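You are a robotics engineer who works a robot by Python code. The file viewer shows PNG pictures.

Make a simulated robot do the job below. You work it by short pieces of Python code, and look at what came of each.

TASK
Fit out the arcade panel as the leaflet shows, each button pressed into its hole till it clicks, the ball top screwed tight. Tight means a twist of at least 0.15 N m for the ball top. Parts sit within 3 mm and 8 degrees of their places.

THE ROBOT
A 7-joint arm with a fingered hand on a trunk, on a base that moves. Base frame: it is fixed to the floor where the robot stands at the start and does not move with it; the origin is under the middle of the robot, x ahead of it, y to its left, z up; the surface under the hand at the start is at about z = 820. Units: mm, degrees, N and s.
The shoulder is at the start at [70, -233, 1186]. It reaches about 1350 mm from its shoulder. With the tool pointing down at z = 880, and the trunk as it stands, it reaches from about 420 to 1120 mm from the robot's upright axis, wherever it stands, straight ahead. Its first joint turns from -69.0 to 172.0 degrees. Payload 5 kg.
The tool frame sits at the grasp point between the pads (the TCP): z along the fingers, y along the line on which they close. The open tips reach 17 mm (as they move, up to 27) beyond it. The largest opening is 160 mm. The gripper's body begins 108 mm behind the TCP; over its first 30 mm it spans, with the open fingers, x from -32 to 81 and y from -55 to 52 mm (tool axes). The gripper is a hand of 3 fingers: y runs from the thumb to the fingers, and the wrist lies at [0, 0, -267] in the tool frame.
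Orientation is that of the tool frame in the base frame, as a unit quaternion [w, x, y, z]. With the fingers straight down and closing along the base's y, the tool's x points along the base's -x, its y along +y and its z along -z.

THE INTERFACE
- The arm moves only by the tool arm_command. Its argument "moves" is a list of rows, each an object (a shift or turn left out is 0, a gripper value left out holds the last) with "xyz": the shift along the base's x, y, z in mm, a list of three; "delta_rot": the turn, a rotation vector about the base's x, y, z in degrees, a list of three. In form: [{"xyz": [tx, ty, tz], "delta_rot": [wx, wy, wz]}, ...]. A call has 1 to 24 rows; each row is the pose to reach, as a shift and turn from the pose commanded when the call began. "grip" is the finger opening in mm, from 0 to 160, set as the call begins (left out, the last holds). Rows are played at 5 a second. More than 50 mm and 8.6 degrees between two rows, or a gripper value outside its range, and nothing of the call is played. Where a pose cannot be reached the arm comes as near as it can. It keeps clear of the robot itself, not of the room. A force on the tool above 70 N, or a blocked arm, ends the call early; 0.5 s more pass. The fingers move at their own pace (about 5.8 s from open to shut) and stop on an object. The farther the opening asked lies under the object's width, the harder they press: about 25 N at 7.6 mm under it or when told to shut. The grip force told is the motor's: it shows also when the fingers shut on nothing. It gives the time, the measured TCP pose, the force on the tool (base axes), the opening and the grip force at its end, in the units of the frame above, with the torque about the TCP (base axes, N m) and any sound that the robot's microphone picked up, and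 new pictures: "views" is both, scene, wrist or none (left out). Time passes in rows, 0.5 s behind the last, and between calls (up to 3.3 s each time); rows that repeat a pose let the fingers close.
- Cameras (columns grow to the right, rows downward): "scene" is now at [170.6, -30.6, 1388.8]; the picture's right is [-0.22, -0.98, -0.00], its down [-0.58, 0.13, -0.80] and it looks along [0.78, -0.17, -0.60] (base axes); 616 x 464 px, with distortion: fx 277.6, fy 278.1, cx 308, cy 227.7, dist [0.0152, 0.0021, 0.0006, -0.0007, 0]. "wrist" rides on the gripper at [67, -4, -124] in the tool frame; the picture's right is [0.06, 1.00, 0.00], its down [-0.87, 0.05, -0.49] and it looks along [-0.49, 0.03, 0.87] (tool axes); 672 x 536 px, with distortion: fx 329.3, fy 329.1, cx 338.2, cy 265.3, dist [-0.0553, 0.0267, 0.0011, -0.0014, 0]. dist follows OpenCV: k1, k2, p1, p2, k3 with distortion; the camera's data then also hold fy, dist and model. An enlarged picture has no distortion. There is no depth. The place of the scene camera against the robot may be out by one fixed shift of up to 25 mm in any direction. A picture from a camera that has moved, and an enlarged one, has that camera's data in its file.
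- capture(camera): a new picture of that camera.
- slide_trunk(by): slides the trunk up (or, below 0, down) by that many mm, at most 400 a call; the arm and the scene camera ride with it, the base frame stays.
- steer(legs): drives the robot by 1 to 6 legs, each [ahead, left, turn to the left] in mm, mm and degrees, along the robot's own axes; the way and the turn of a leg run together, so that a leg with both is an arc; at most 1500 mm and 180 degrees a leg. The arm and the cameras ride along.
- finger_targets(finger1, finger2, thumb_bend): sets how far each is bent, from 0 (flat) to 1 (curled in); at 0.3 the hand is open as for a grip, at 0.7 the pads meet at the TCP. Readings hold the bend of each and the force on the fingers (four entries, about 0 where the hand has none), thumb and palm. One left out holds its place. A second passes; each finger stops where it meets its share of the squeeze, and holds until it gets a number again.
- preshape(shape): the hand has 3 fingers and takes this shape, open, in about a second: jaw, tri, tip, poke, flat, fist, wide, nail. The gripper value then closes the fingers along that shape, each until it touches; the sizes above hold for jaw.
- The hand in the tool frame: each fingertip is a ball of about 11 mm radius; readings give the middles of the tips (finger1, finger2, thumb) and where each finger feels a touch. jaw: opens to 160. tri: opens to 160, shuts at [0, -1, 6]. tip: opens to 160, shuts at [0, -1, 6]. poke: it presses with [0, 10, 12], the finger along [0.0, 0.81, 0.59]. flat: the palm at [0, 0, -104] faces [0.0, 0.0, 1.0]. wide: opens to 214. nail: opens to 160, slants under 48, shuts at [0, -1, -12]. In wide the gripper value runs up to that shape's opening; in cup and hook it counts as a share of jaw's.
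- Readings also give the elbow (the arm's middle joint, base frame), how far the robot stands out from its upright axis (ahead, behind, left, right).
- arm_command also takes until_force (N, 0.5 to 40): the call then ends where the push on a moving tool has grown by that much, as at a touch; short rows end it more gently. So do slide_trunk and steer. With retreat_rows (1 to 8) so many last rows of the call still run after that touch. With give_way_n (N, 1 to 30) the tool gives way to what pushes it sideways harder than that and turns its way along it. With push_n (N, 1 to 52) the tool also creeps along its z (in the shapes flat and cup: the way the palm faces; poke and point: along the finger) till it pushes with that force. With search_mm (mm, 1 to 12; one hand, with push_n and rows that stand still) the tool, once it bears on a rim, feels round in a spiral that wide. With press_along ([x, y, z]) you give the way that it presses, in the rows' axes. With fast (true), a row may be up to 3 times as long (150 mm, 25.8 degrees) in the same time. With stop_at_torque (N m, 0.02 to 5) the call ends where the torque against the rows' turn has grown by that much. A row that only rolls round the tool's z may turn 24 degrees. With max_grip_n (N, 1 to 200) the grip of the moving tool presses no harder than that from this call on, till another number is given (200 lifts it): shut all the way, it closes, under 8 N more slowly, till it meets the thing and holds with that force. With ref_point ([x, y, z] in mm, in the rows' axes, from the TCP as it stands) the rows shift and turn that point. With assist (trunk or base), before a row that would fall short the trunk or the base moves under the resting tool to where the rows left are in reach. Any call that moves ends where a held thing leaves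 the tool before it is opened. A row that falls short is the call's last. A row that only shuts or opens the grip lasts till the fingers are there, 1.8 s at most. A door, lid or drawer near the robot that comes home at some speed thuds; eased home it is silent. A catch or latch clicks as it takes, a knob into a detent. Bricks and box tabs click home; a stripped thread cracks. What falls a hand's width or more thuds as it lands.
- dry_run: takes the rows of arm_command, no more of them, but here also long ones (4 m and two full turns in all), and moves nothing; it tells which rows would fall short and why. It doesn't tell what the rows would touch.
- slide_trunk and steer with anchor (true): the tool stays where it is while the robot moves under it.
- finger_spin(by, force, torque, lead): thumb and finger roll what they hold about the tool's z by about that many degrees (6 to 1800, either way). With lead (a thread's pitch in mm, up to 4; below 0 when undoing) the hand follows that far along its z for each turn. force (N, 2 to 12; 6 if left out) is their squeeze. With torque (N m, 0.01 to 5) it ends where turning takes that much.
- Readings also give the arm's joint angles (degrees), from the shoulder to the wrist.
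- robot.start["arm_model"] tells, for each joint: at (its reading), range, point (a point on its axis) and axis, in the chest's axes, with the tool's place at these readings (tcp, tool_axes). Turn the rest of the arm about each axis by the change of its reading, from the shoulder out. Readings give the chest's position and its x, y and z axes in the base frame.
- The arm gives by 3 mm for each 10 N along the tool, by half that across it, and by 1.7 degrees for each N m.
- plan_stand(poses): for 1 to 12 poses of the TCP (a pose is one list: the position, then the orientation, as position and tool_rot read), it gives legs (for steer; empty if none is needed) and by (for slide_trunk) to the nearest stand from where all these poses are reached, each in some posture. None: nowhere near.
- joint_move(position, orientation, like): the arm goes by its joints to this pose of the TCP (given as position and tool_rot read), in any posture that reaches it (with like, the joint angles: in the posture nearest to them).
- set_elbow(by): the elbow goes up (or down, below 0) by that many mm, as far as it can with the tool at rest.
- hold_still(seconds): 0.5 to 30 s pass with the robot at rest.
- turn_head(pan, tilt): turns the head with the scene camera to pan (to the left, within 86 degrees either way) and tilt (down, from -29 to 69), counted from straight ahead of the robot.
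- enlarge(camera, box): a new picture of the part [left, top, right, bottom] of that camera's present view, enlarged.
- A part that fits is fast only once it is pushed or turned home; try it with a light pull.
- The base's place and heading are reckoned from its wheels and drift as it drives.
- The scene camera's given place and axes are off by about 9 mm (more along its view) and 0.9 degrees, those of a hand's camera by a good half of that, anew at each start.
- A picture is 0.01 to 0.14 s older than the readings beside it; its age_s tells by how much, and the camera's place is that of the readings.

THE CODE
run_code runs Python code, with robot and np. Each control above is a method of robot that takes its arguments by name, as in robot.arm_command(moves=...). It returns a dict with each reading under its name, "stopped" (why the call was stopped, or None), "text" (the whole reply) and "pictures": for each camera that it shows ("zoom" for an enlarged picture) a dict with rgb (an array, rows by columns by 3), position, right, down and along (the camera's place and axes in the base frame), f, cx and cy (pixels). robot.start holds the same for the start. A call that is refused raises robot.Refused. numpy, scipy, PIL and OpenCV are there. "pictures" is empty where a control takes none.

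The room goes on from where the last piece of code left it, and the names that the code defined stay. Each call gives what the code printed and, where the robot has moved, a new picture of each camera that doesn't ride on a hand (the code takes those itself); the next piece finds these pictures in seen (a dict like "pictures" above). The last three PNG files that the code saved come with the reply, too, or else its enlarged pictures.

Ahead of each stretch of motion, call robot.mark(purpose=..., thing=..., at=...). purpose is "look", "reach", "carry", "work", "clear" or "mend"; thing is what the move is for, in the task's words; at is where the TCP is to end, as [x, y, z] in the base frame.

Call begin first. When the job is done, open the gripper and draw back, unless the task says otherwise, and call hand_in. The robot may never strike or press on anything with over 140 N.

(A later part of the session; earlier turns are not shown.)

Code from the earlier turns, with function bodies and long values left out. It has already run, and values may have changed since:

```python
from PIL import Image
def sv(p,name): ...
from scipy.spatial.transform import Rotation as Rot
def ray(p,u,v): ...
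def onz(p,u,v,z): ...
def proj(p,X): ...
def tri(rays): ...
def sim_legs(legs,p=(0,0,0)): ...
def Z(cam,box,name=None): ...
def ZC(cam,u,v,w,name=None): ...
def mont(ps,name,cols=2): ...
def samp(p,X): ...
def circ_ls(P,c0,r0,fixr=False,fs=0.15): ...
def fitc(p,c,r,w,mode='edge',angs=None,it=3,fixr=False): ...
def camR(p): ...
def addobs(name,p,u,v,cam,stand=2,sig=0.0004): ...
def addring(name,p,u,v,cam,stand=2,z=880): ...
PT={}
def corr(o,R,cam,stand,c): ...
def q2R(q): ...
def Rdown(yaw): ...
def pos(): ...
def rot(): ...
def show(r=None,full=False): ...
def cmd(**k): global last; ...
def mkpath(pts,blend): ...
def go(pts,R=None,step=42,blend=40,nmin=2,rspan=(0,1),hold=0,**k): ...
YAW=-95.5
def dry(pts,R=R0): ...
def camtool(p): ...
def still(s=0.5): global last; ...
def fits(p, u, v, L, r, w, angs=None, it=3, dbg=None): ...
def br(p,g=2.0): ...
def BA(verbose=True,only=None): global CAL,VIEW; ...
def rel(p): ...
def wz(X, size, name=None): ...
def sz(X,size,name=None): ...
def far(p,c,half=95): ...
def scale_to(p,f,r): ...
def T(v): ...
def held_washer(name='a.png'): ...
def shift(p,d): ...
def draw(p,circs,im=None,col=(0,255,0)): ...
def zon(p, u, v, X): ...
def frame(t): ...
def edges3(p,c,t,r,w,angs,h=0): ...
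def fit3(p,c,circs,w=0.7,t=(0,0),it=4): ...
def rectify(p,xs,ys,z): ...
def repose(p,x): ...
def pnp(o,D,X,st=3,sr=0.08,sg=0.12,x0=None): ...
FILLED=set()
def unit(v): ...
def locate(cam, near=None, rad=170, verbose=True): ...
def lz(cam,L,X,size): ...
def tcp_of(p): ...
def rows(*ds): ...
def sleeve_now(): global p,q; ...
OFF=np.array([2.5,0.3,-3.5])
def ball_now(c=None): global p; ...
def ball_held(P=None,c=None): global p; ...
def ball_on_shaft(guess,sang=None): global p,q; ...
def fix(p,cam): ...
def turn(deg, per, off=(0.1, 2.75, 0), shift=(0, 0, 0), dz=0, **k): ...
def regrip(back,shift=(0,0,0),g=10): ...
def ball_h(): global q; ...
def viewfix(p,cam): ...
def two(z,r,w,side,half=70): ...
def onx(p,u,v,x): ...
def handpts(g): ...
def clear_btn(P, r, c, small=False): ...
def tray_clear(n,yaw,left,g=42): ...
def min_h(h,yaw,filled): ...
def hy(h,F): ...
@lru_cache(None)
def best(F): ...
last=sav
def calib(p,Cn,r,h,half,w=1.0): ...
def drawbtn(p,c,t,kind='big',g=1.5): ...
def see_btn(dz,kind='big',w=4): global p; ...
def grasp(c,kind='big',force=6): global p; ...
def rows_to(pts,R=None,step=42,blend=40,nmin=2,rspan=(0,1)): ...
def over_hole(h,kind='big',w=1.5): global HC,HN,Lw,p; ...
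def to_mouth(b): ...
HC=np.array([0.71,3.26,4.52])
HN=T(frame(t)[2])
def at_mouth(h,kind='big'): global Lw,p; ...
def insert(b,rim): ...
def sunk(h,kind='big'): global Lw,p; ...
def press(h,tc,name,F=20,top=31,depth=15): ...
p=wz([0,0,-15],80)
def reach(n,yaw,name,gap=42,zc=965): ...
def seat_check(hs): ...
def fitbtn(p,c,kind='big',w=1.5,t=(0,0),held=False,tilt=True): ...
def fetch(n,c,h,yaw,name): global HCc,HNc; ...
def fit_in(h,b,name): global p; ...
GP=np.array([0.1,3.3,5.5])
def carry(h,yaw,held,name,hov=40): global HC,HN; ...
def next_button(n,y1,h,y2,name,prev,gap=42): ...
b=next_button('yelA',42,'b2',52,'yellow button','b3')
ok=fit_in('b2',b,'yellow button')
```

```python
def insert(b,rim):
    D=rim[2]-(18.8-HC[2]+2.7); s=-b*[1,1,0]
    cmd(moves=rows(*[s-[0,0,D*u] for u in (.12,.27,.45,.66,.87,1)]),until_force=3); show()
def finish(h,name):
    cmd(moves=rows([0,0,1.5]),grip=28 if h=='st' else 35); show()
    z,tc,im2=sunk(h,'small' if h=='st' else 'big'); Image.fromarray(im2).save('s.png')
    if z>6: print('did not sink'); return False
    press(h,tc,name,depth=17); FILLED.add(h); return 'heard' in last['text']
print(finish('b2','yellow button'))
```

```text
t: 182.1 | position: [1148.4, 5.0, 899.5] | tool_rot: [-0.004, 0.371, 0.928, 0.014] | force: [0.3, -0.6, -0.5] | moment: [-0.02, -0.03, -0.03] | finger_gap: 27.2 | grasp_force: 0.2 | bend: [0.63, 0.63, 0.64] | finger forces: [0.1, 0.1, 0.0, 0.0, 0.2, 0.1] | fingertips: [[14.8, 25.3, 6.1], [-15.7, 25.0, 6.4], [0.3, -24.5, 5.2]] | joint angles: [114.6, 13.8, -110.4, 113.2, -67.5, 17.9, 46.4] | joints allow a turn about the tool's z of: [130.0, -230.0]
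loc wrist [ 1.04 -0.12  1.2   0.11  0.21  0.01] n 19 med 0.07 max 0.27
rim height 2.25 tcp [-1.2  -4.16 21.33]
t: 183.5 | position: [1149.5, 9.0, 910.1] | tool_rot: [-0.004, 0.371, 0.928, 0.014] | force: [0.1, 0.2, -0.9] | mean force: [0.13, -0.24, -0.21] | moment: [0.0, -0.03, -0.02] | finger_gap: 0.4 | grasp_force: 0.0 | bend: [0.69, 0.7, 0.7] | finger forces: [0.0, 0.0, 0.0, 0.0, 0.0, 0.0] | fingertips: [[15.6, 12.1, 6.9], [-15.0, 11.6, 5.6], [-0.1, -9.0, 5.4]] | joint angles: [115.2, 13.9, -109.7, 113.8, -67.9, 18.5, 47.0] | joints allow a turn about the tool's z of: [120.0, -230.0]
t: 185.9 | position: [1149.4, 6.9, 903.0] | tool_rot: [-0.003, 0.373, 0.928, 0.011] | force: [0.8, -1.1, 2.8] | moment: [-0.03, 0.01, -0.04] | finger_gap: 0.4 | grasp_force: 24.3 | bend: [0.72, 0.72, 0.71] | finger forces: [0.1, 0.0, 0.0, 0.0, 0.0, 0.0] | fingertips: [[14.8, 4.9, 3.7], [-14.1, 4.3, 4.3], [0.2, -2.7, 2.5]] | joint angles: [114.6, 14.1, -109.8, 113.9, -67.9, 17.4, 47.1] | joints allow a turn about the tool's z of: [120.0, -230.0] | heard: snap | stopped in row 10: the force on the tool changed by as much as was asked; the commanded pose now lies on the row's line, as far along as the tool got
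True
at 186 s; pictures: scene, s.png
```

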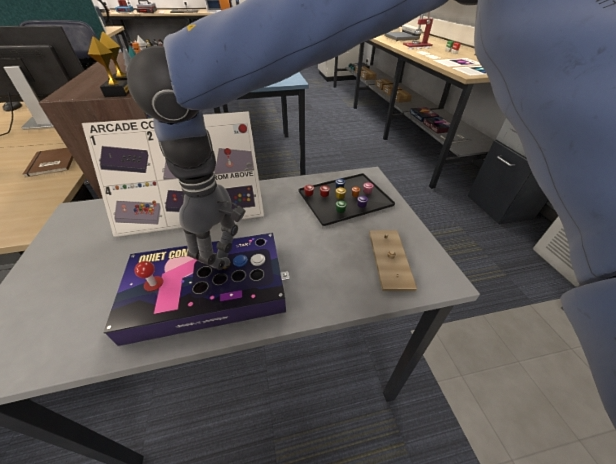

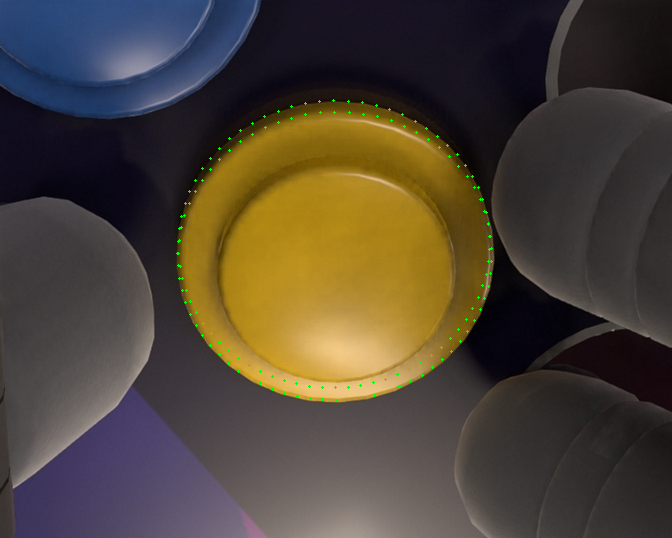

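```python
GP=np.array([0.2,3.8,5.5])
b=next_button('redB',62,'b1',64,'red button','b2')
```

```text
tray clearance 14.0
t: 189.8 | position: [801.2, -248.2, 885.2] | tool_rot: [-0.003, 0.284, 0.959, 0.003] | force: [0.1, -0.2, 0.8] | moment: [0.01, 0.03, 0.0] | finger_gap: 41.6 | grasp_force: 0.0 | bend: [0.59, 0.59, 0.6] | finger forces: [0.1, 0.0, 0.0, 0.1, 0.1, 0.0] | fingertips: [[14.6, 32.7, 7.3], [-15.0, 32.2, 6.4], [0.2, -33.0, 5.6]] | joint angles: [114.6, 26.5, -129.0, 80.1, -67.0, 26.0, -11.1] | joints allow a turn about the tool's z of: [190.0, -170.0]
button in tool [-1.41  1.8  38.81] 0.026
loc scene [ 0.18 -0.43  0.31  0.04  0.04  0.01] n 23 med 0.06 max 0.22
b2 rim middle over panel 1.80 (seated: 2.15) side 0.00 0.022
t: 191.2 | position: [802.7, -249.7, 855.5] | tool_rot: [-0.003, 0.285, 0.959, 0.003] | force: [0.4, -0.9, 0.0] | moment: [0.0, 0.01, 0.0] | finger_gap: 41.6 | grasp_force: 0.1 | bend: [0.59, 0.59, 0.6] | finger forces: [0.1, 0.1, 0.1, 0.0, 0.0, 0.0] | fingertips: [[14.6, 32.7, 7.3], [-15.0, 32.2, 6.4], [0.2, -33.0, 5.6]] | joint angles: [110.7, 27.4, -125.5, 79.1, -68.5, 22.5, -12.2] | joints allow a turn about the tool's z of: [190.0, -170.0]
button in tool [0.37 3.53 7.08] 0.022
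t: 192.9 | position: [802.7, -249.6, 855.5] | tool_rot: [-0.003, 0.285, 0.959, 0.003] | force: [0.3, -0.6, 0.6] | mean force: [-0.07, 0.31, 0.25] | moment: [0.01, 0.01, 0.02] | finger_gap: 24.5 | grasp_force: 5.2 | bend: [0.64, 0.64, 0.63] | finger forces: [2.5, 1.8, 0.1, 0.0, 4.2, 0.0] | fingertips: [[15.1, 22.1, 6.0], [-15.2, 23.1, 6.2], [-0.3, -24.7, 4.4]] | touch: [[9.0, 14.2, 7.5], [-9.0, 15.3, 5.3], [0.0, -14.5, 4.5]] | joint angles: [110.7, 27.4, -125.6, 79.1, -68.5, 22.5, -12.2] | joints allow a turn about the tool's z of: [190.0, -170.0]
held [-0.19  2.42  6.71] [-0.21  1.12] 0.02
t: 197.3 | position: [1189.1, 13.1, 920.7] | tool_rot: [-0.01, 0.268, 0.963, 0.011] | force: [0.6, 0.1, -0.2] | moment: [0.02, 0.01, 0.03] | finger_gap: 23.9 | grasp_force: 6.2 | bend: [0.64, 0.64, 0.64] | finger forces: [3.5, 2.3, 0.1, 0.0, 5.5, 0.0] | fingertips: [[15.1, 22.1, 6.0], [-15.2, 23.1, 6.2], [-0.4, -24.3, 4.5]] | touch: [[8.9, 16.0, 6.1], [-9.1, 15.7, 5.7], [-0.4, -14.8, 5.2]] | joint angles: [116.3, 9.6, -108.8, 111.9, -68.0, 20.2, 37.2] | joints allow a turn about the tool's z of: [130.0, -220.0]
loc wrist [-0.7   0.74  0.1   0.04  0.18 -0.09] n 16 med 0.06 max 0.30
rim [ 0.13 -2.34 36.08] bottom [-0.06 -2.16 12.88] tilt [ 0.47 -0.43] fit 0.02 tool [-0.21  2.58  6.82] off [ 2.2  -1.63 -3.95] ring [0.01 0.08 0.  ] 0.025
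at 197 s; pictures: scene, c.png, a.png, b.png
```

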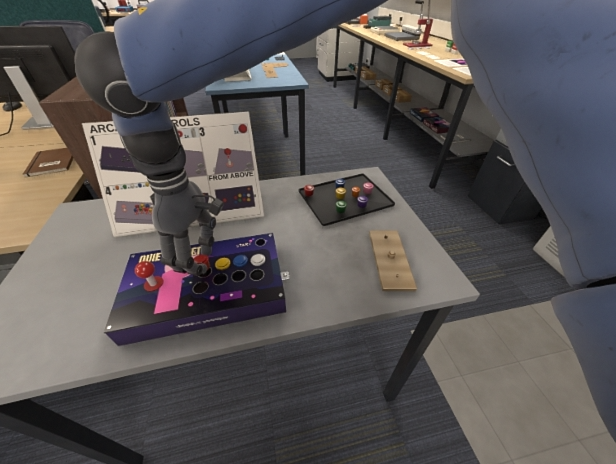

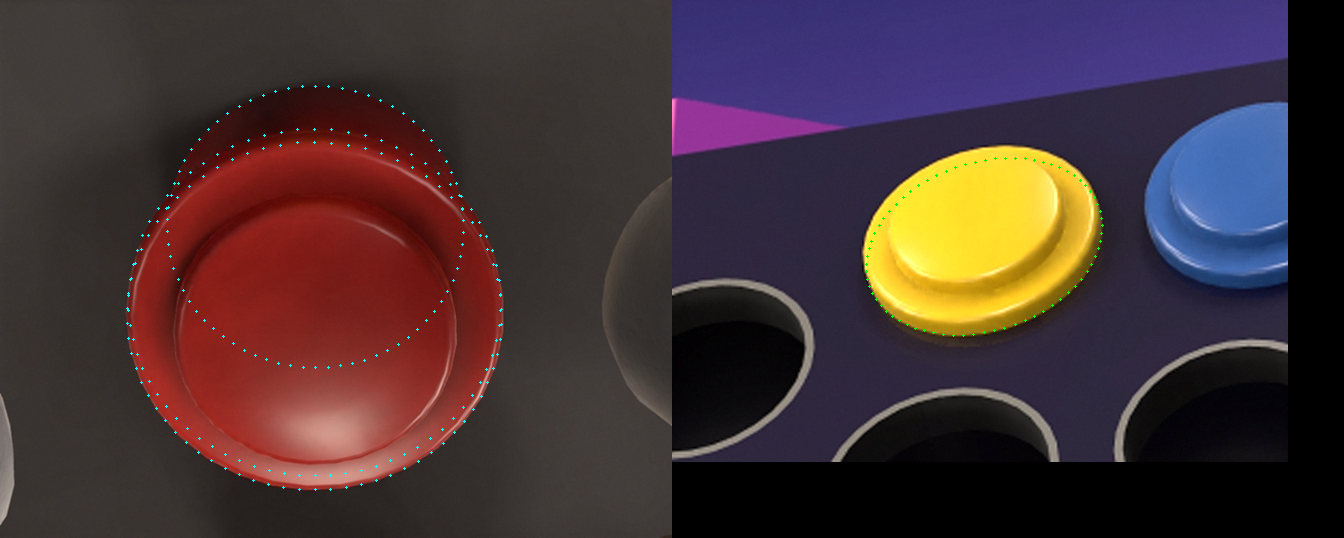

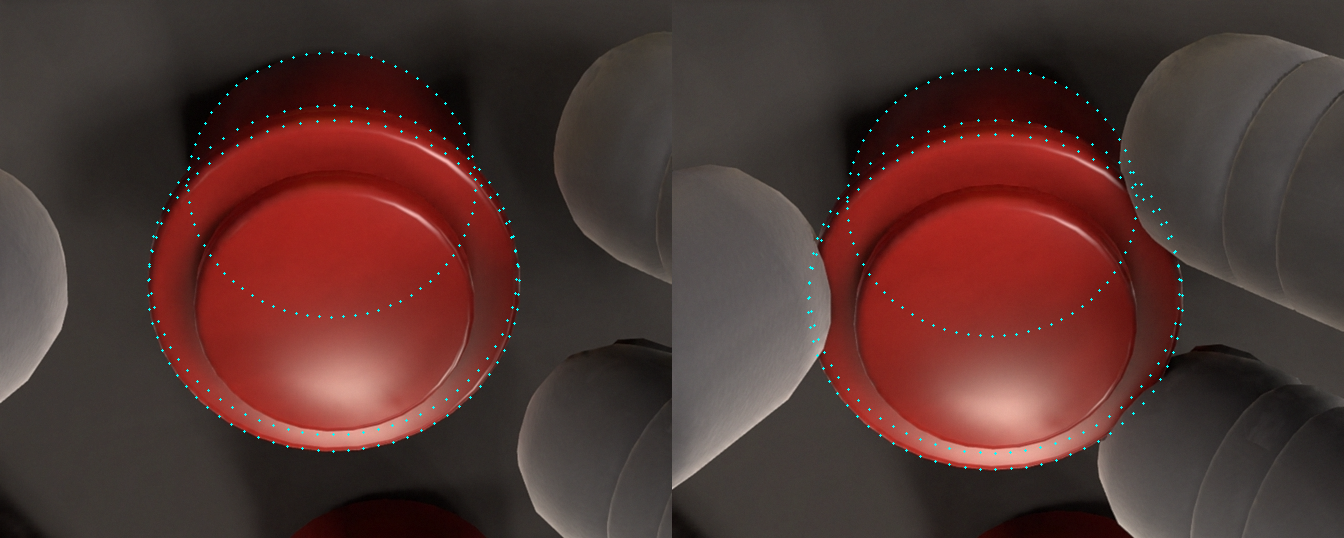

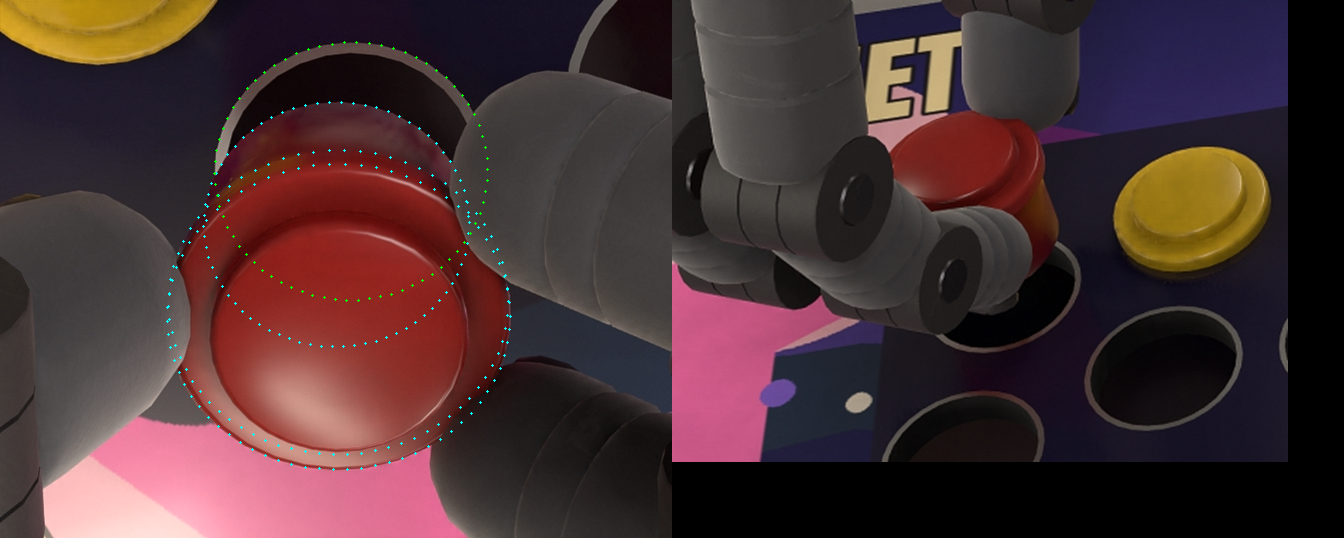

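```python
def fit_in(h,b,name):
    global p,TCL
    kind='small' if h=='st' else 'big'
    to_mouth(b*[.9,.9,1]-[0,0,.3])
    b,rim,im1=at_mouth(h,kind)
    if np.linalg.norm(b[:2])>2.2 or b[2]<0: Image.fromarray(im1).save('a.png'); print('look first'); return False
    insert(b,rim)
    if last['stopped'] or last['force'][2]>2.5:
        p=wz(rot().apply(HC)-[0,0,10],70); mont([im1,br(p,1.3),sz(PT[h]+[0,0,20],130)['rgb']],'a.png'); print('met resistance'); return False
    cmd(moves=rows([0,0,0]),grip=28 if h=='st' else 35); show()
    z,TCL,im2=sunk(h,kind); mont([im1,im2],'a.png')
    if z>6: print('did not sink'); return False
    press(h,TCL,name,depth=17); FILLED.add(h)
    return 'heard' in last['text']
ok=fit_in('b1',b,'red button'); print(ok)
```

```text
t: 198.3 | position: [1190.6, 16.2, 911.4] | tool_rot: [-0.01, 0.269, 0.963, 0.011] | force: [0.1, 0.7, -0.6] | moment: [0.0, 0.03, -0.07] | finger_gap: 23.9 | grasp_force: 5.9 | bend: [0.64, 0.64, 0.64] | finger forces: [3.5, 2.3, 0.0, 0.0, 5.5, 0.1] | fingertips: [[15.1, 22.1, 6.0], [-15.2, 23.1, 6.2], [-0.4, -24.3, 4.5]] | touch: [[8.8, 16.4, 5.6], [-8.5, 16.0, 6.3], [0.3, -13.1, 5.2]] | joint angles: [115.6, 9.5, -109.0, 112.2, -67.8, 19.3, 37.6] | joints allow a turn about the tool's z of: [130.0, -220.0]
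loc wrist [-0.61  0.73  1.63  0.03  0.08 -0.05] n 15 med 0.05 max 0.14
rim [ 0.81 -0.27 26.12] bottom [ 0.62 -0.11  2.93] ring [0.   0.11 0.  ] 0.016
t: 200.0 | position: [1187.3, 17.5, 898.8] | tool_rot: [-0.009, 0.268, 0.963, 0.011] | force: [0.5, -0.7, -0.1] | moment: [0.01, 0.04, 0.0] | finger_gap: 24.2 | grasp_force: 4.5 | bend: [0.64, 0.64, 0.64] | finger forces: [3.3, 2.5, 0.0, 0.0, 5.6, 0.1] | fingertips: [[15.1, 22.1, 6.0], [-15.2, 23.1, 6.2], [-0.4, -24.3, 4.5]] | touch: [[8.9, 15.5, 6.8], [-9.1, 16.2, 6.2], [0.0, -13.7, 5.1]] | joint angles: [114.7, 9.4, -109.4, 112.3, -67.5, 18.2, 37.6] | joints allow a turn about the tool's z of: [130.0, -220.0]
t: 201.0 | position: [1187.1, 17.6, 898.9] | tool_rot: [-0.009, 0.269, 0.963, 0.011] | force: [0.2, 0.6, 0.0] | mean force: [0.31, -0.58, 0.28] | moment: [-0.02, 0.03, 0.02] | finger_gap: 32.8 | grasp_force: 0.0 | bend: [0.61, 0.61, 0.62] | finger forces: [0.0, 0.1, 0.1, 0.0, 0.1, 0.1] | fingertips: [[15.5, 28.1, 6.9], [-15.1, 28.1, 7.3], [-0.4, -29.8, 5.3]] | joint angles: [114.7, 9.4, -109.4, 112.3, -67.5, 18.2, 37.6] | joints allow a turn about the tool's z of: [130.0, -220.0]
loc wrist [ 0.24  1.65  0.2   0.15  0.11 -0.01] n 13 med 0.06 max 0.16
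rim height 2.5 tcp [-1.98 -1.81 21.3 ]
t: 202.3 | position: [1191.0, 18.6, 909.1] | tool_rot: [-0.009, 0.269, 0.963, 0.011] | force: [-0.1, -0.2, 0.7] | mean force: [-0.05, -0.12, -0.31] | moment: [0.0, 0.0, 0.01] | finger_gap: 0.2 | grasp_force: 5.4 | bend: [0.71, 0.7, 0.7] | finger forces: [0.1, 0.0, 0.0, 0.1, 0.1, 0.1] | fingertips: [[14.1, 8.4, 5.7], [-16.1, 10.1, 7.1], [0.1, -9.9, 4.8]] | joint angles: [115.3, 9.3, -108.8, 112.3, -67.9, 19.0, 37.8] | joints allow a turn about the tool's z of: [130.0, -220.0]
t: 204.7 | position: [1191.2, 17.7, 903.2] | tool_rot: [-0.008, 0.269, 0.963, 0.009] | force: [0.6, -1.1, 1.7] | moment: [-0.04, -0.03, 0.0] | finger_gap: 0.2 | grasp_force: 25.2 | bend: [0.72, 0.72, 0.71] | finger forces: [0.0, 0.0, 0.0, 0.1, 0.0, 0.0] | fingertips: [[15.3, 4.3, 4.5], [-14.5, 5.1, 4.4], [-0.1, -4.0, 1.4]] | joint angles: [114.7, 9.4, -108.9, 112.4, -67.9, 18.1, 38.0] | joints allow a turn about the tool's z of: [130.0, -220.0] | heard: snap | stopped in row 10: the force on the tool changed by as much as was asked; the commanded pose now lies on the row's line, as far along as the tool got
True
at 205 s; pictures: scene, a.png
```

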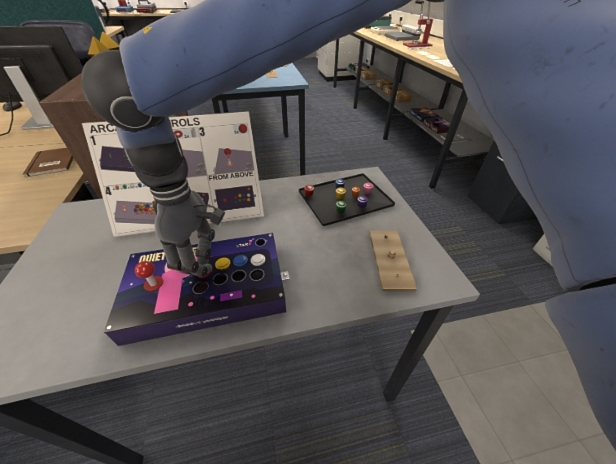

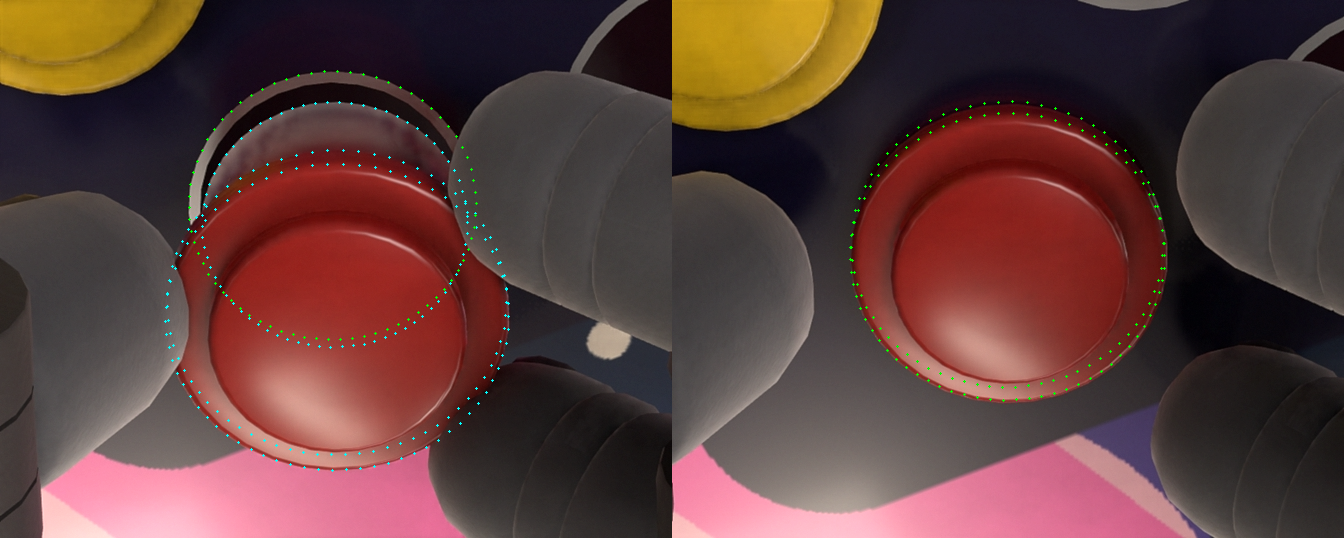

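```python
GP=np.array([0.1,3.3,5.3])
b=next_button('yelB',37,'f4',30,'yellow button','b1',gap=40)
```

```text
tray clearance 6.5
t: 208.8 | position: [754.3, -221.8, 887.2] | tool_rot: [-0.002, 0.49, 0.872, 0.003] | force: [0.4, -0.6, -0.3] | moment: [-0.01, 0.01, 0.01] | finger_gap: 39.9 | grasp_force: 0.0 | bend: [0.6, 0.6, 0.6] | finger forces: [0.0, 0.1, 0.1, 0.0, 0.1, 0.1] | fingertips: [[14.6, 30.5, 6.4], [-14.6, 30.0, 6.4], [-0.3, -32.3, 5.1]] | joint angles: [114.2, 32.6, -126.0, 83.2, -70.3, 22.6, 11.4] | joints allow a turn about the tool's z of: [160.0, -190.0]
button in tool [-1.36  2.93 39.81] 0.025
loc scene [ 0.51 -0.24  0.57  0.04  0.07  0.01] n 22 med 0.06 max 0.16
b1 rim middle over panel 1.88 (seated: 2.15) side 0.07 0.022
t: 210.1 | position: [755.5, -223.5, 852.3] | tool_rot: [-0.002, 0.49, 0.872, 0.003] | force: [1.3, -0.5, 0.1] | moment: [0.04, 0.0, -0.02] | finger_gap: 39.9 | grasp_force: 0.1 | bend: [0.6, 0.6, 0.6] | finger forces: [0.0, 0.0, 0.0, 0.0, 0.1, 0.1] | fingertips: [[14.6, 30.5, 6.4], [-14.6, 30.0, 6.4], [-0.3, -32.3, 5.1]] | joint angles: [111.6, 32.6, -125.8, 82.9, -68.8, 20.8, 11.7] | joints allow a turn about the tool's z of: [160.0, -190.0]
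button in tool [1.01 2.84 4.76] 0.02
t: 211.6 | position: [755.7, -223.0, 851.5] | tool_rot: [-0.002, 0.49, 0.872, 0.003] | force: [-0.2, 0.1, 0.4] | mean force: [-0.16, -0.03, 0.23] | moment: [-0.02, 0.0, -0.03] | finger_gap: 25.5 | grasp_force: 4.5 | bend: [0.65, 0.64, 0.63] | finger forces: [2.5, 1.4, 0.0, 0.0, 3.7, 0.0] | fingertips: [[14.7, 20.8, 6.2], [-14.9, 22.0, 6.7], [1.0, -25.7, 4.9]] | touch: [[9.9, 13.8, 5.1], [-11.4, 14.3, 5.3], [-0.8, -15.4, 4.9]] | joint angles: [111.6, 32.6, -125.8, 82.9, -68.7, 20.7, 11.7] | joints allow a turn about the tool's z of: [160.0, -190.0]
held [-1.49  1.72  4.95] [ 1.48 -3.51] 0.021
t: 215.7 | position: [1078.1, 63.5, 921.9] | tool_rot: [0.018, 0.541, 0.841, -0.023] | force: [-0.3, -0.3, -0.2] | moment: [0.06, 0.03, 0.0] | finger_gap: 25.0 | grasp_force: 5.6 | bend: [0.65, 0.65, 0.63] | finger forces: [2.8, 2.3, 0.0, 0.0, 5.0, 0.1] | fingertips: [[15.5, 20.8, 7.4], [-14.9, 22.0, 6.7], [0.3, -24.8, 3.8]] | touch: [[9.6, 14.7, 5.1], [-11.7, 14.3, 5.1], [-1.3, -15.1, 4.3]] | joint angles: [119.5, 21.8, -111.0, 127.5, -66.4, 12.5, 74.0] | joints allow a turn about the tool's z of: [100.0, -250.0]
loc wrist [-0.83 -0.75  1.85  0.09  0.04  0.02] n 13 med 0.05 max 0.46
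rim [ 0.06 -0.48 38.48] bottom [-0.11 -1.3  15.29] tilt [0.41 2.02] fit 0.02 tool [-1.33  1.76  4.93] off [ 2.67  0.04 -3.22] ring [-0.07  0.21  0.  ] 0.021
at 216 s; pictures: scene, c.png, a.png, b.png
```

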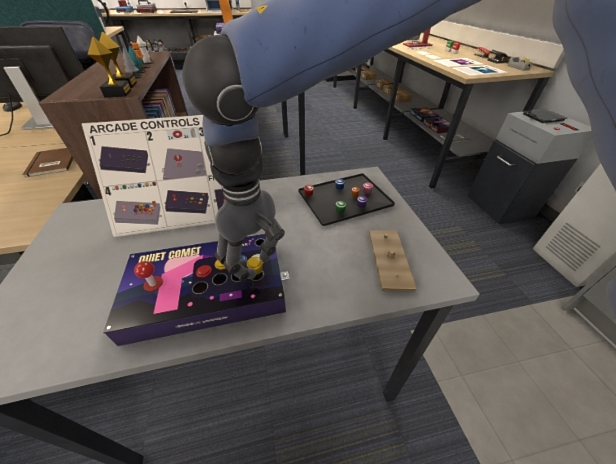

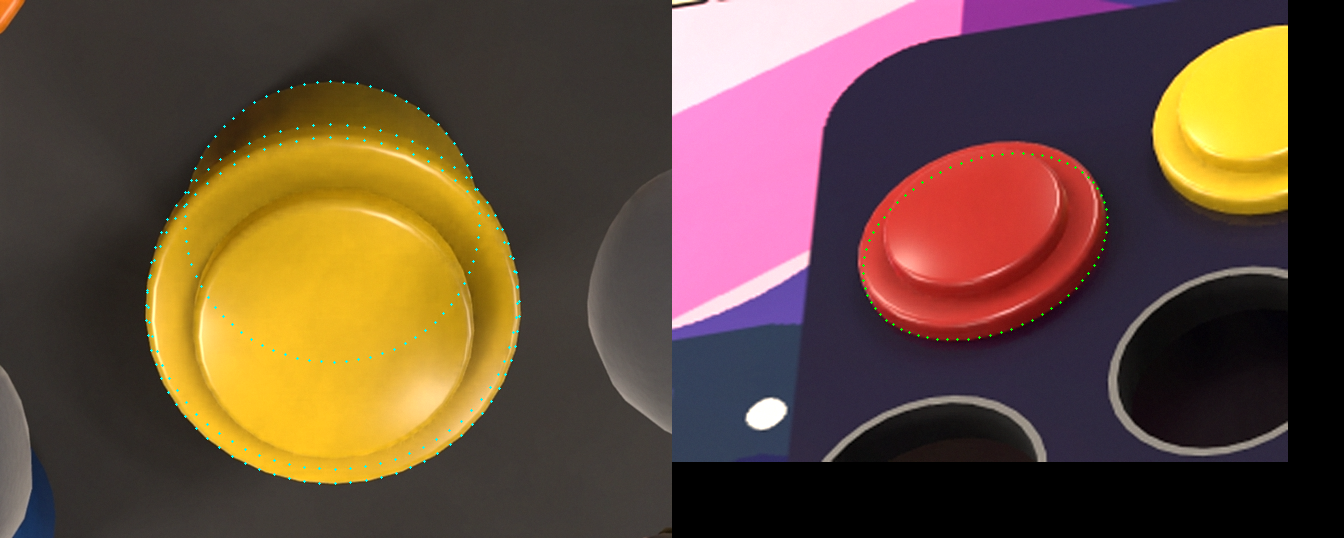

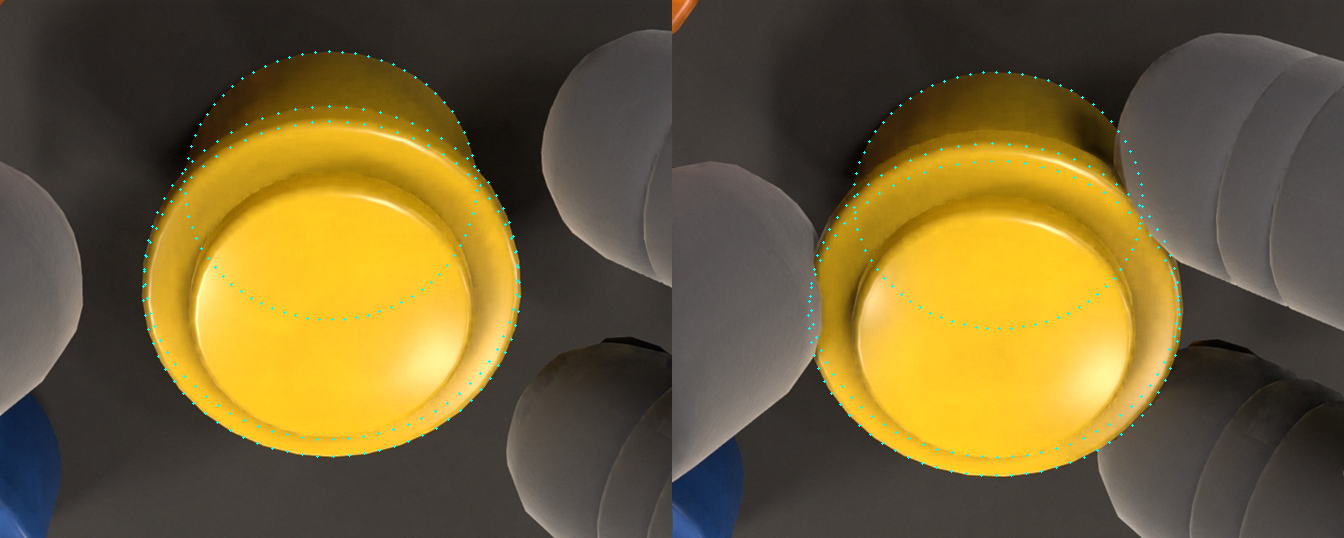

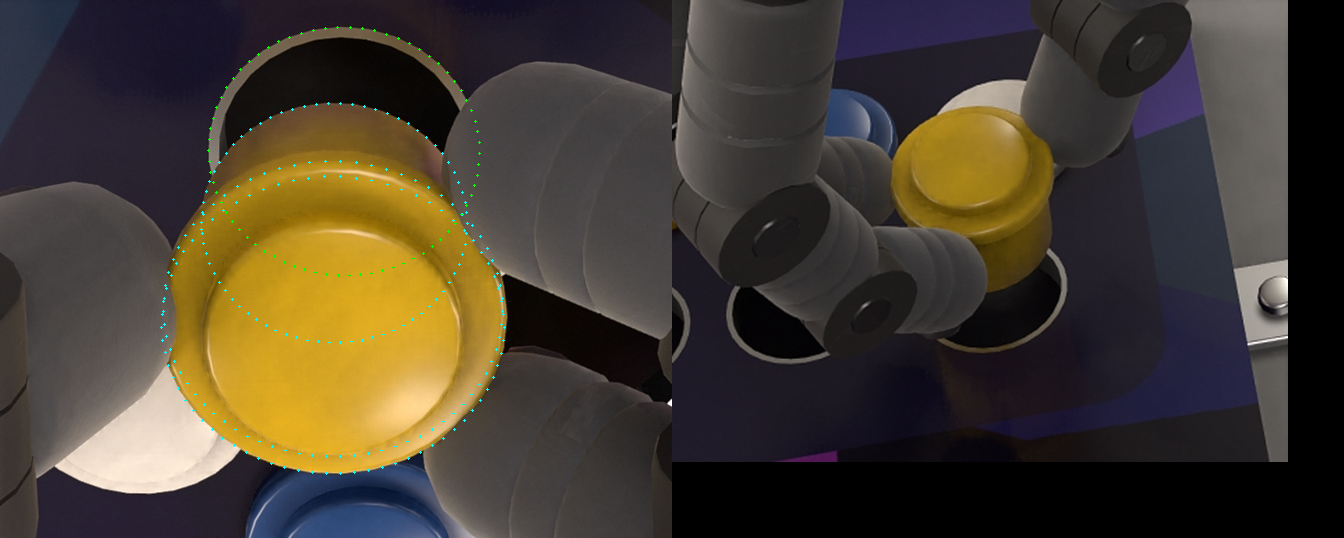

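```python
def to_mouth(b):
    d=-b+[0,0,2.5]; n=rot().apply(HN); rv=np.degrees(np.cross(n,[0,0,1]))
    if np.linalg.norm(rv)<1.2: rv=rv*0
    mv=[dict(xyz=[float(a) for a in d*[min(1,1.7*u),min(1,1.7*u),u]],delta_rot=[float(a) for a in rv*min(1,1.3*u)]) for u in (.25,.6,.88,1)]
    cmd(moves=mv,ref_point=[float(a) for a in rot().apply(HC-23.2*HN)]); show()
ok=fit_in('f4',b,'yellow button'); print(ok)
```

```text
t: 216.8 | position: [1079.7, 62.6, 908.0] | tool_rot: [0.015, 0.541, 0.841, -0.005] | force: [-0.1, 0.6, 0.0] | moment: [0.03, 0.0, 0.0] | finger_gap: 25.0 | grasp_force: 6.0 | bend: [0.65, 0.65, 0.63] | finger forces: [2.8, 2.3, 0.0, 0.1, 5.0, 0.0] | fingertips: [[15.5, 20.8, 7.4], [-14.9, 22.0, 6.7], [0.3, -24.8, 3.8]] | touch: [[9.5, 13.8, 6.2], [-11.1, 14.4, 5.6], [-0.7, -15.4, 4.2]] | joint angles: [117.9, 22.1, -111.4, 126.5, -65.8, 12.9, 72.8] | joints allow a turn about the tool's z of: [100.0, -250.0]
loc wrist [-0.6   1.02  1.25  0.06  0.02  0.02] n 12 med 0.05 max 0.18
rim [ 0.77 -0.39 25.07] bottom [ 0.86 -0.46  1.87] ring [-0.07  0.2   0.  ] 0.017
t: 219.0 | position: [1076.1, 62.7, 901.0] | tool_rot: [0.016, 0.541, 0.841, -0.006] | force: [1.3, -0.7, 0.7] | moment: [0.01, -0.01, -0.02] | finger_gap: 24.5 | grasp_force: 4.9 | bend: [0.65, 0.64, 0.63] | finger forces: [3.1, 1.7, 0.1, 0.1, 3.7, 0.0] | fingertips: [[15.5, 20.8, 7.4], [-14.9, 22.0, 6.7], [0.3, -24.8, 3.8]] | touch: [[9.5, 13.7, 6.3], [-10.6, 13.4, 4.4], [-0.8, -15.3, 4.1]] | joint angles: [117.3, 22.3, -111.7, 126.7, -65.7, 12.0, 72.6] | joints allow a turn about the tool's z of: [100.0, -250.0]
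t: 220.2 | position: [1075.8, 62.7, 900.9] | tool_rot: [0.016, 0.541, 0.841, -0.006] | force: [-0.3, -0.7, -1.1] | mean force: [0.42, -0.13, 0.14] | moment: [0.02, -0.02, -0.02] | finger_gap: 35.1 | grasp_force: 0.1 | bend: [0.61, 0.61, 0.61] | finger forces: [0.0, 0.1, 0.1, 0.0, 0.1, 0.1] | fingertips: [[15.5, 28.3, 7.3], [-14.9, 28.2, 6.5], [0.6, -29.6, 4.9]] | joint angles: [117.3, 22.3, -111.7, 126.7, -65.7, 12.0, 72.7] | joints allow a turn about the tool's z of: [100.0, -250.0]
loc wrist [ 0.33 -0.05  0.4   0.08  0.09 -0.  ] n 12 med 0.06 max 0.35
rim height 2.5 tcp [-4.15  0.8  22.24]
t: 221.5 | position: [1079.4, 64.2, 909.2] | tool_rot: [0.015, 0.541, 0.841, -0.005] | force: [-0.6, -0.7, -0.5] | mean force: [0.26, 0.2, 0.2] | moment: [0.0, 0.01, -0.01] | finger_gap: 6.9 | grasp_force: 0.0 | bend: [0.68, 0.69, 0.68] | finger forces: [0.0, 0.0, 0.0, 0.1, 0.0, 0.1] | fingertips: [[15.1, 13.9, 6.1], [-15.1, 12.5, 7.2], [0.0, -16.1, 5.3]] | joint angles: [117.8, 22.0, -111.1, 126.5, -66.0, 12.9, 72.9] | joints allow a turn about the tool's z of: [100.0, -250.0]
t: 223.9 | position: [1082.6, 61.7, 902.9] | tool_rot: [0.014, 0.541, 0.841, -0.006] | force: [0.3, -1.2, 2.3] | moment: [0.02, 0.0, -0.01] | finger_gap: 0.0 | grasp_force: 24.6 | bend: [0.73, 0.73, 0.73] | finger forces: [0.0, 0.0, 0.0, 0.0, 0.0, 0.1] | fingertips: [[14.8, 2.8, 4.3], [-14.5, 3.0, 4.6], [0.3, -5.9, 1.7]] | joint angles: [117.5, 21.6, -111.7, 126.2, -65.5, 12.4, 72.8] | joints allow a turn about the tool's z of: [100.0, -250.0] | heard: snap | stopped in row 9: the force on the tool changed by as much as was asked; the commanded pose now lies on the row's line, as far along as the tool got
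True
at 224 s; pictures: scene, a.png
```

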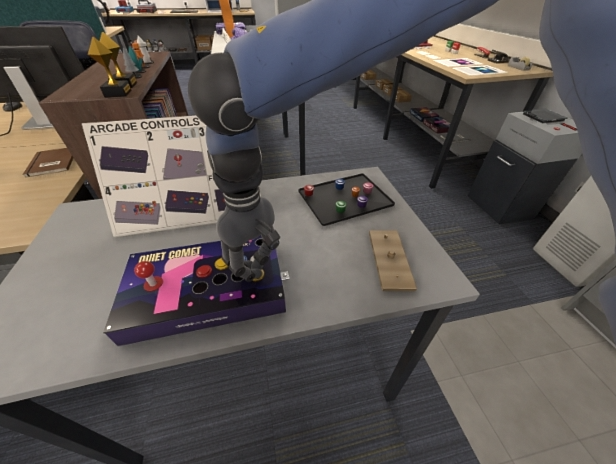

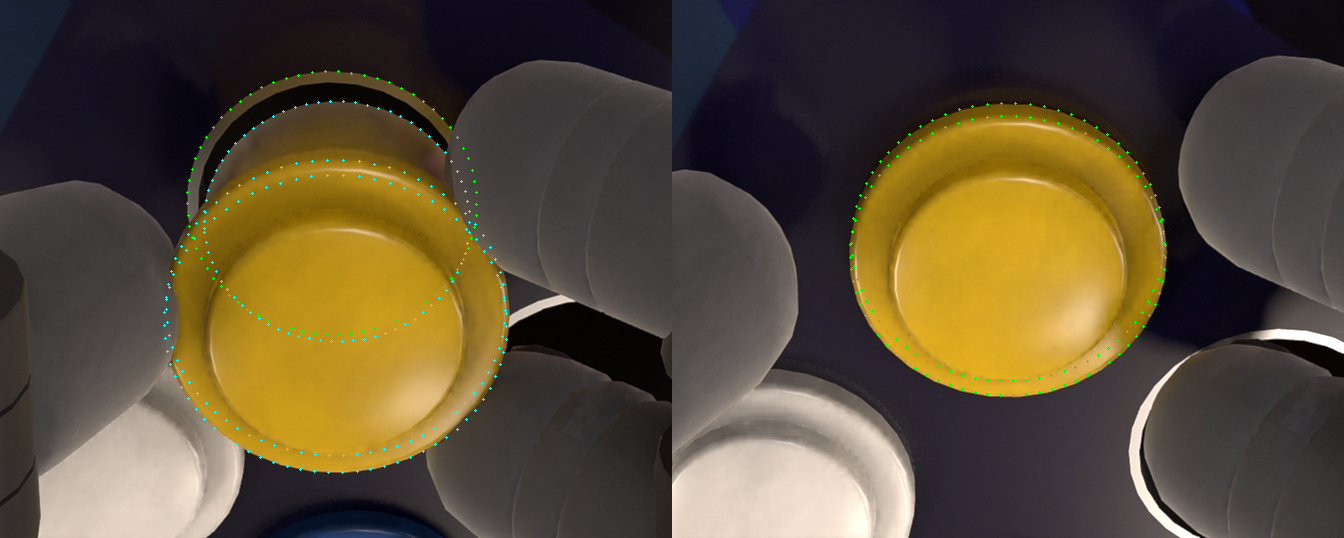

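```python
def grasp(c,kind='big',force=6):
    global p
    gp=GP+([0,.4,0] if kind=='small' else 0); d=c-rot().apply(gp)
    cmd(moves=rows(*[d*[.85*min(1,2*u),.85*min(1,2*u),u] for u in (.15,.45,.75,.93,1)])); show()
    c1,im1,e=see_btn(0,kind,2.5)
    if np.linalg.norm(T(c1)-gp)>2.6 or e>.06: Image.fromarray(im1).save('a.png'); print('not centred'); return None
    cmd(moves=rows([0,0,0],[0,0,0]),grip=0,max_grip_n=force); show()
    if last['grasp_force']<force*.6: still(); show()
    p=wz(c1-[0,0,6],62); c2,t,e=fitbtn(p,c1+[0,0,.4],kind,3.5,held=True); print('held',T(c2),np.degrees(t),round(e,3))
    mont([im1,drawbtn(p,c2,t,kind)],'a.png'); return T(c2),t
b=next_button('redA',36,'f3',38,'red button','f4')
```

```text
tray clearance 50.1
t: 227.8 | position: [849.2, -269.5, 888.3] | tool_rot: [0.0, 0.497, 0.868, 0.0] | force: [-1.0, 0.0, 0.4] | moment: [-0.02, -0.01, 0.0] | finger_gap: 42.4 | grasp_force: 0.1 | bend: [0.6, 0.6, 0.59] | finger forces: [0.0, 0.0, 0.0, 0.0, 0.0, 0.0] | fingertips: [[15.8, 31.4, 5.9], [-14.7, 31.0, 6.0], [-0.1, -32.5, 4.3]] | joint angles: [113.7, 22.3, -128.2, 77.3, -66.5, 27.1, 17.3] | joints allow a turn about the tool's z of: [160.0, -200.0]
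button in tool [-0.95  3.8  40.67] 0.023
loc scene [ 0.14 -0.32  0.4   0.03  0.02  0.  ] n 21 med 0.06 max 0.09
f4 rim middle over panel 1.68 (seated: 2.15) side 0.12 0.022
t: 229.3 | position: [849.0, -270.6, 852.8] | tool_rot: [0.0, 0.497, 0.868, 0.0] | force: [0.3, 0.5, -0.2] | moment: [0.0, 0.02, 0.0] | finger_gap: 42.4 | grasp_force: 0.2 | bend: [0.6, 0.6, 0.59] | finger forces: [0.0, 0.0, 0.0, 0.0, 0.1, 0.0] | fingertips: [[15.8, 31.4, 5.9], [-14.7, 31.0, 6.0], [-0.1, -32.5, 4.3]] | joint angles: [109.9, 23.2, -125.4, 76.6, -67.4, 23.6, 16.6] | joints allow a turn about the tool's z of: [160.0, -200.0]
button in tool [-0.39  4.16  4.75] 0.021
t: 230.9 | position: [849.0, -270.6, 852.7] | tool_rot: [0.0, 0.497, 0.868, 0.0] | force: [-0.2, -0.5, 0.1] | mean force: [0.05, -0.07, 0.03] | moment: [-0.01, -0.04, 0.01] | finger_gap: 25.3 | grasp_force: 4.5 | bend: [0.64, 0.64, 0.64] | finger forces: [1.6, 2.2, 0.1, 0.0, 3.9, 0.0] | fingertips: [[15.2, 23.7, 5.5], [-15.0, 22.9, 7.0], [-0.4, -24.5, 5.0]] | touch: [[9.3, 16.1, 6.2], [-10.3, 16.0, 6.3], [-0.9, -13.4, 5.4]] | joint angles: [109.9, 23.1, -125.4, 76.6, -67.4, 23.6, 16.5] | joints allow a turn about the tool's z of: [160.0, -200.0]
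held [-0.16  3.23  4.38] [1.16 0.37] 0.02
t: 235.0 | position: [1117.1, 51.5, 920.3] | tool_rot: [0.005, 0.479, 0.878, 0.008] | force: [0.0, 0.1, 0.0] | moment: [-0.02, 0.03, 0.04] | finger_gap: 24.8 | grasp_force: 6.3 | bend: [0.64, 0.64, 0.64] | finger forces: [2.3, 3.2, 0.0, 0.0, 5.3, 0.0] | fingertips: [[15.2, 23.7, 5.5], [-14.6, 23.6, 5.9], [-0.4, -24.5, 5.0]] | touch: [[8.2, 15.9, 6.1], [-10.4, 15.7, 6.3], [-0.8, -13.9, 4.1]] | joint angles: [117.7, 18.0, -109.9, 122.0, -66.3, 16.9, 64.7] | joints allow a turn about the tool's z of: [110.0, -240.0]
loc wrist [0.1  0.46 0.   0.01 0.02 0.03] n 11 med 0.05 max 0.30
rim [ 0.91 -0.09 37.1 ] bottom [ 0.9 -0.1 13.9] tilt [0.02 0.01] fit 0.021 tool [-0.19  3.28  4.53] off [ 2.24 -0.5  -3.04] ring [-0.06  0.22  0.  ] 0.026
at 235 s; pictures: scene, c.png, a.png, b.png
```

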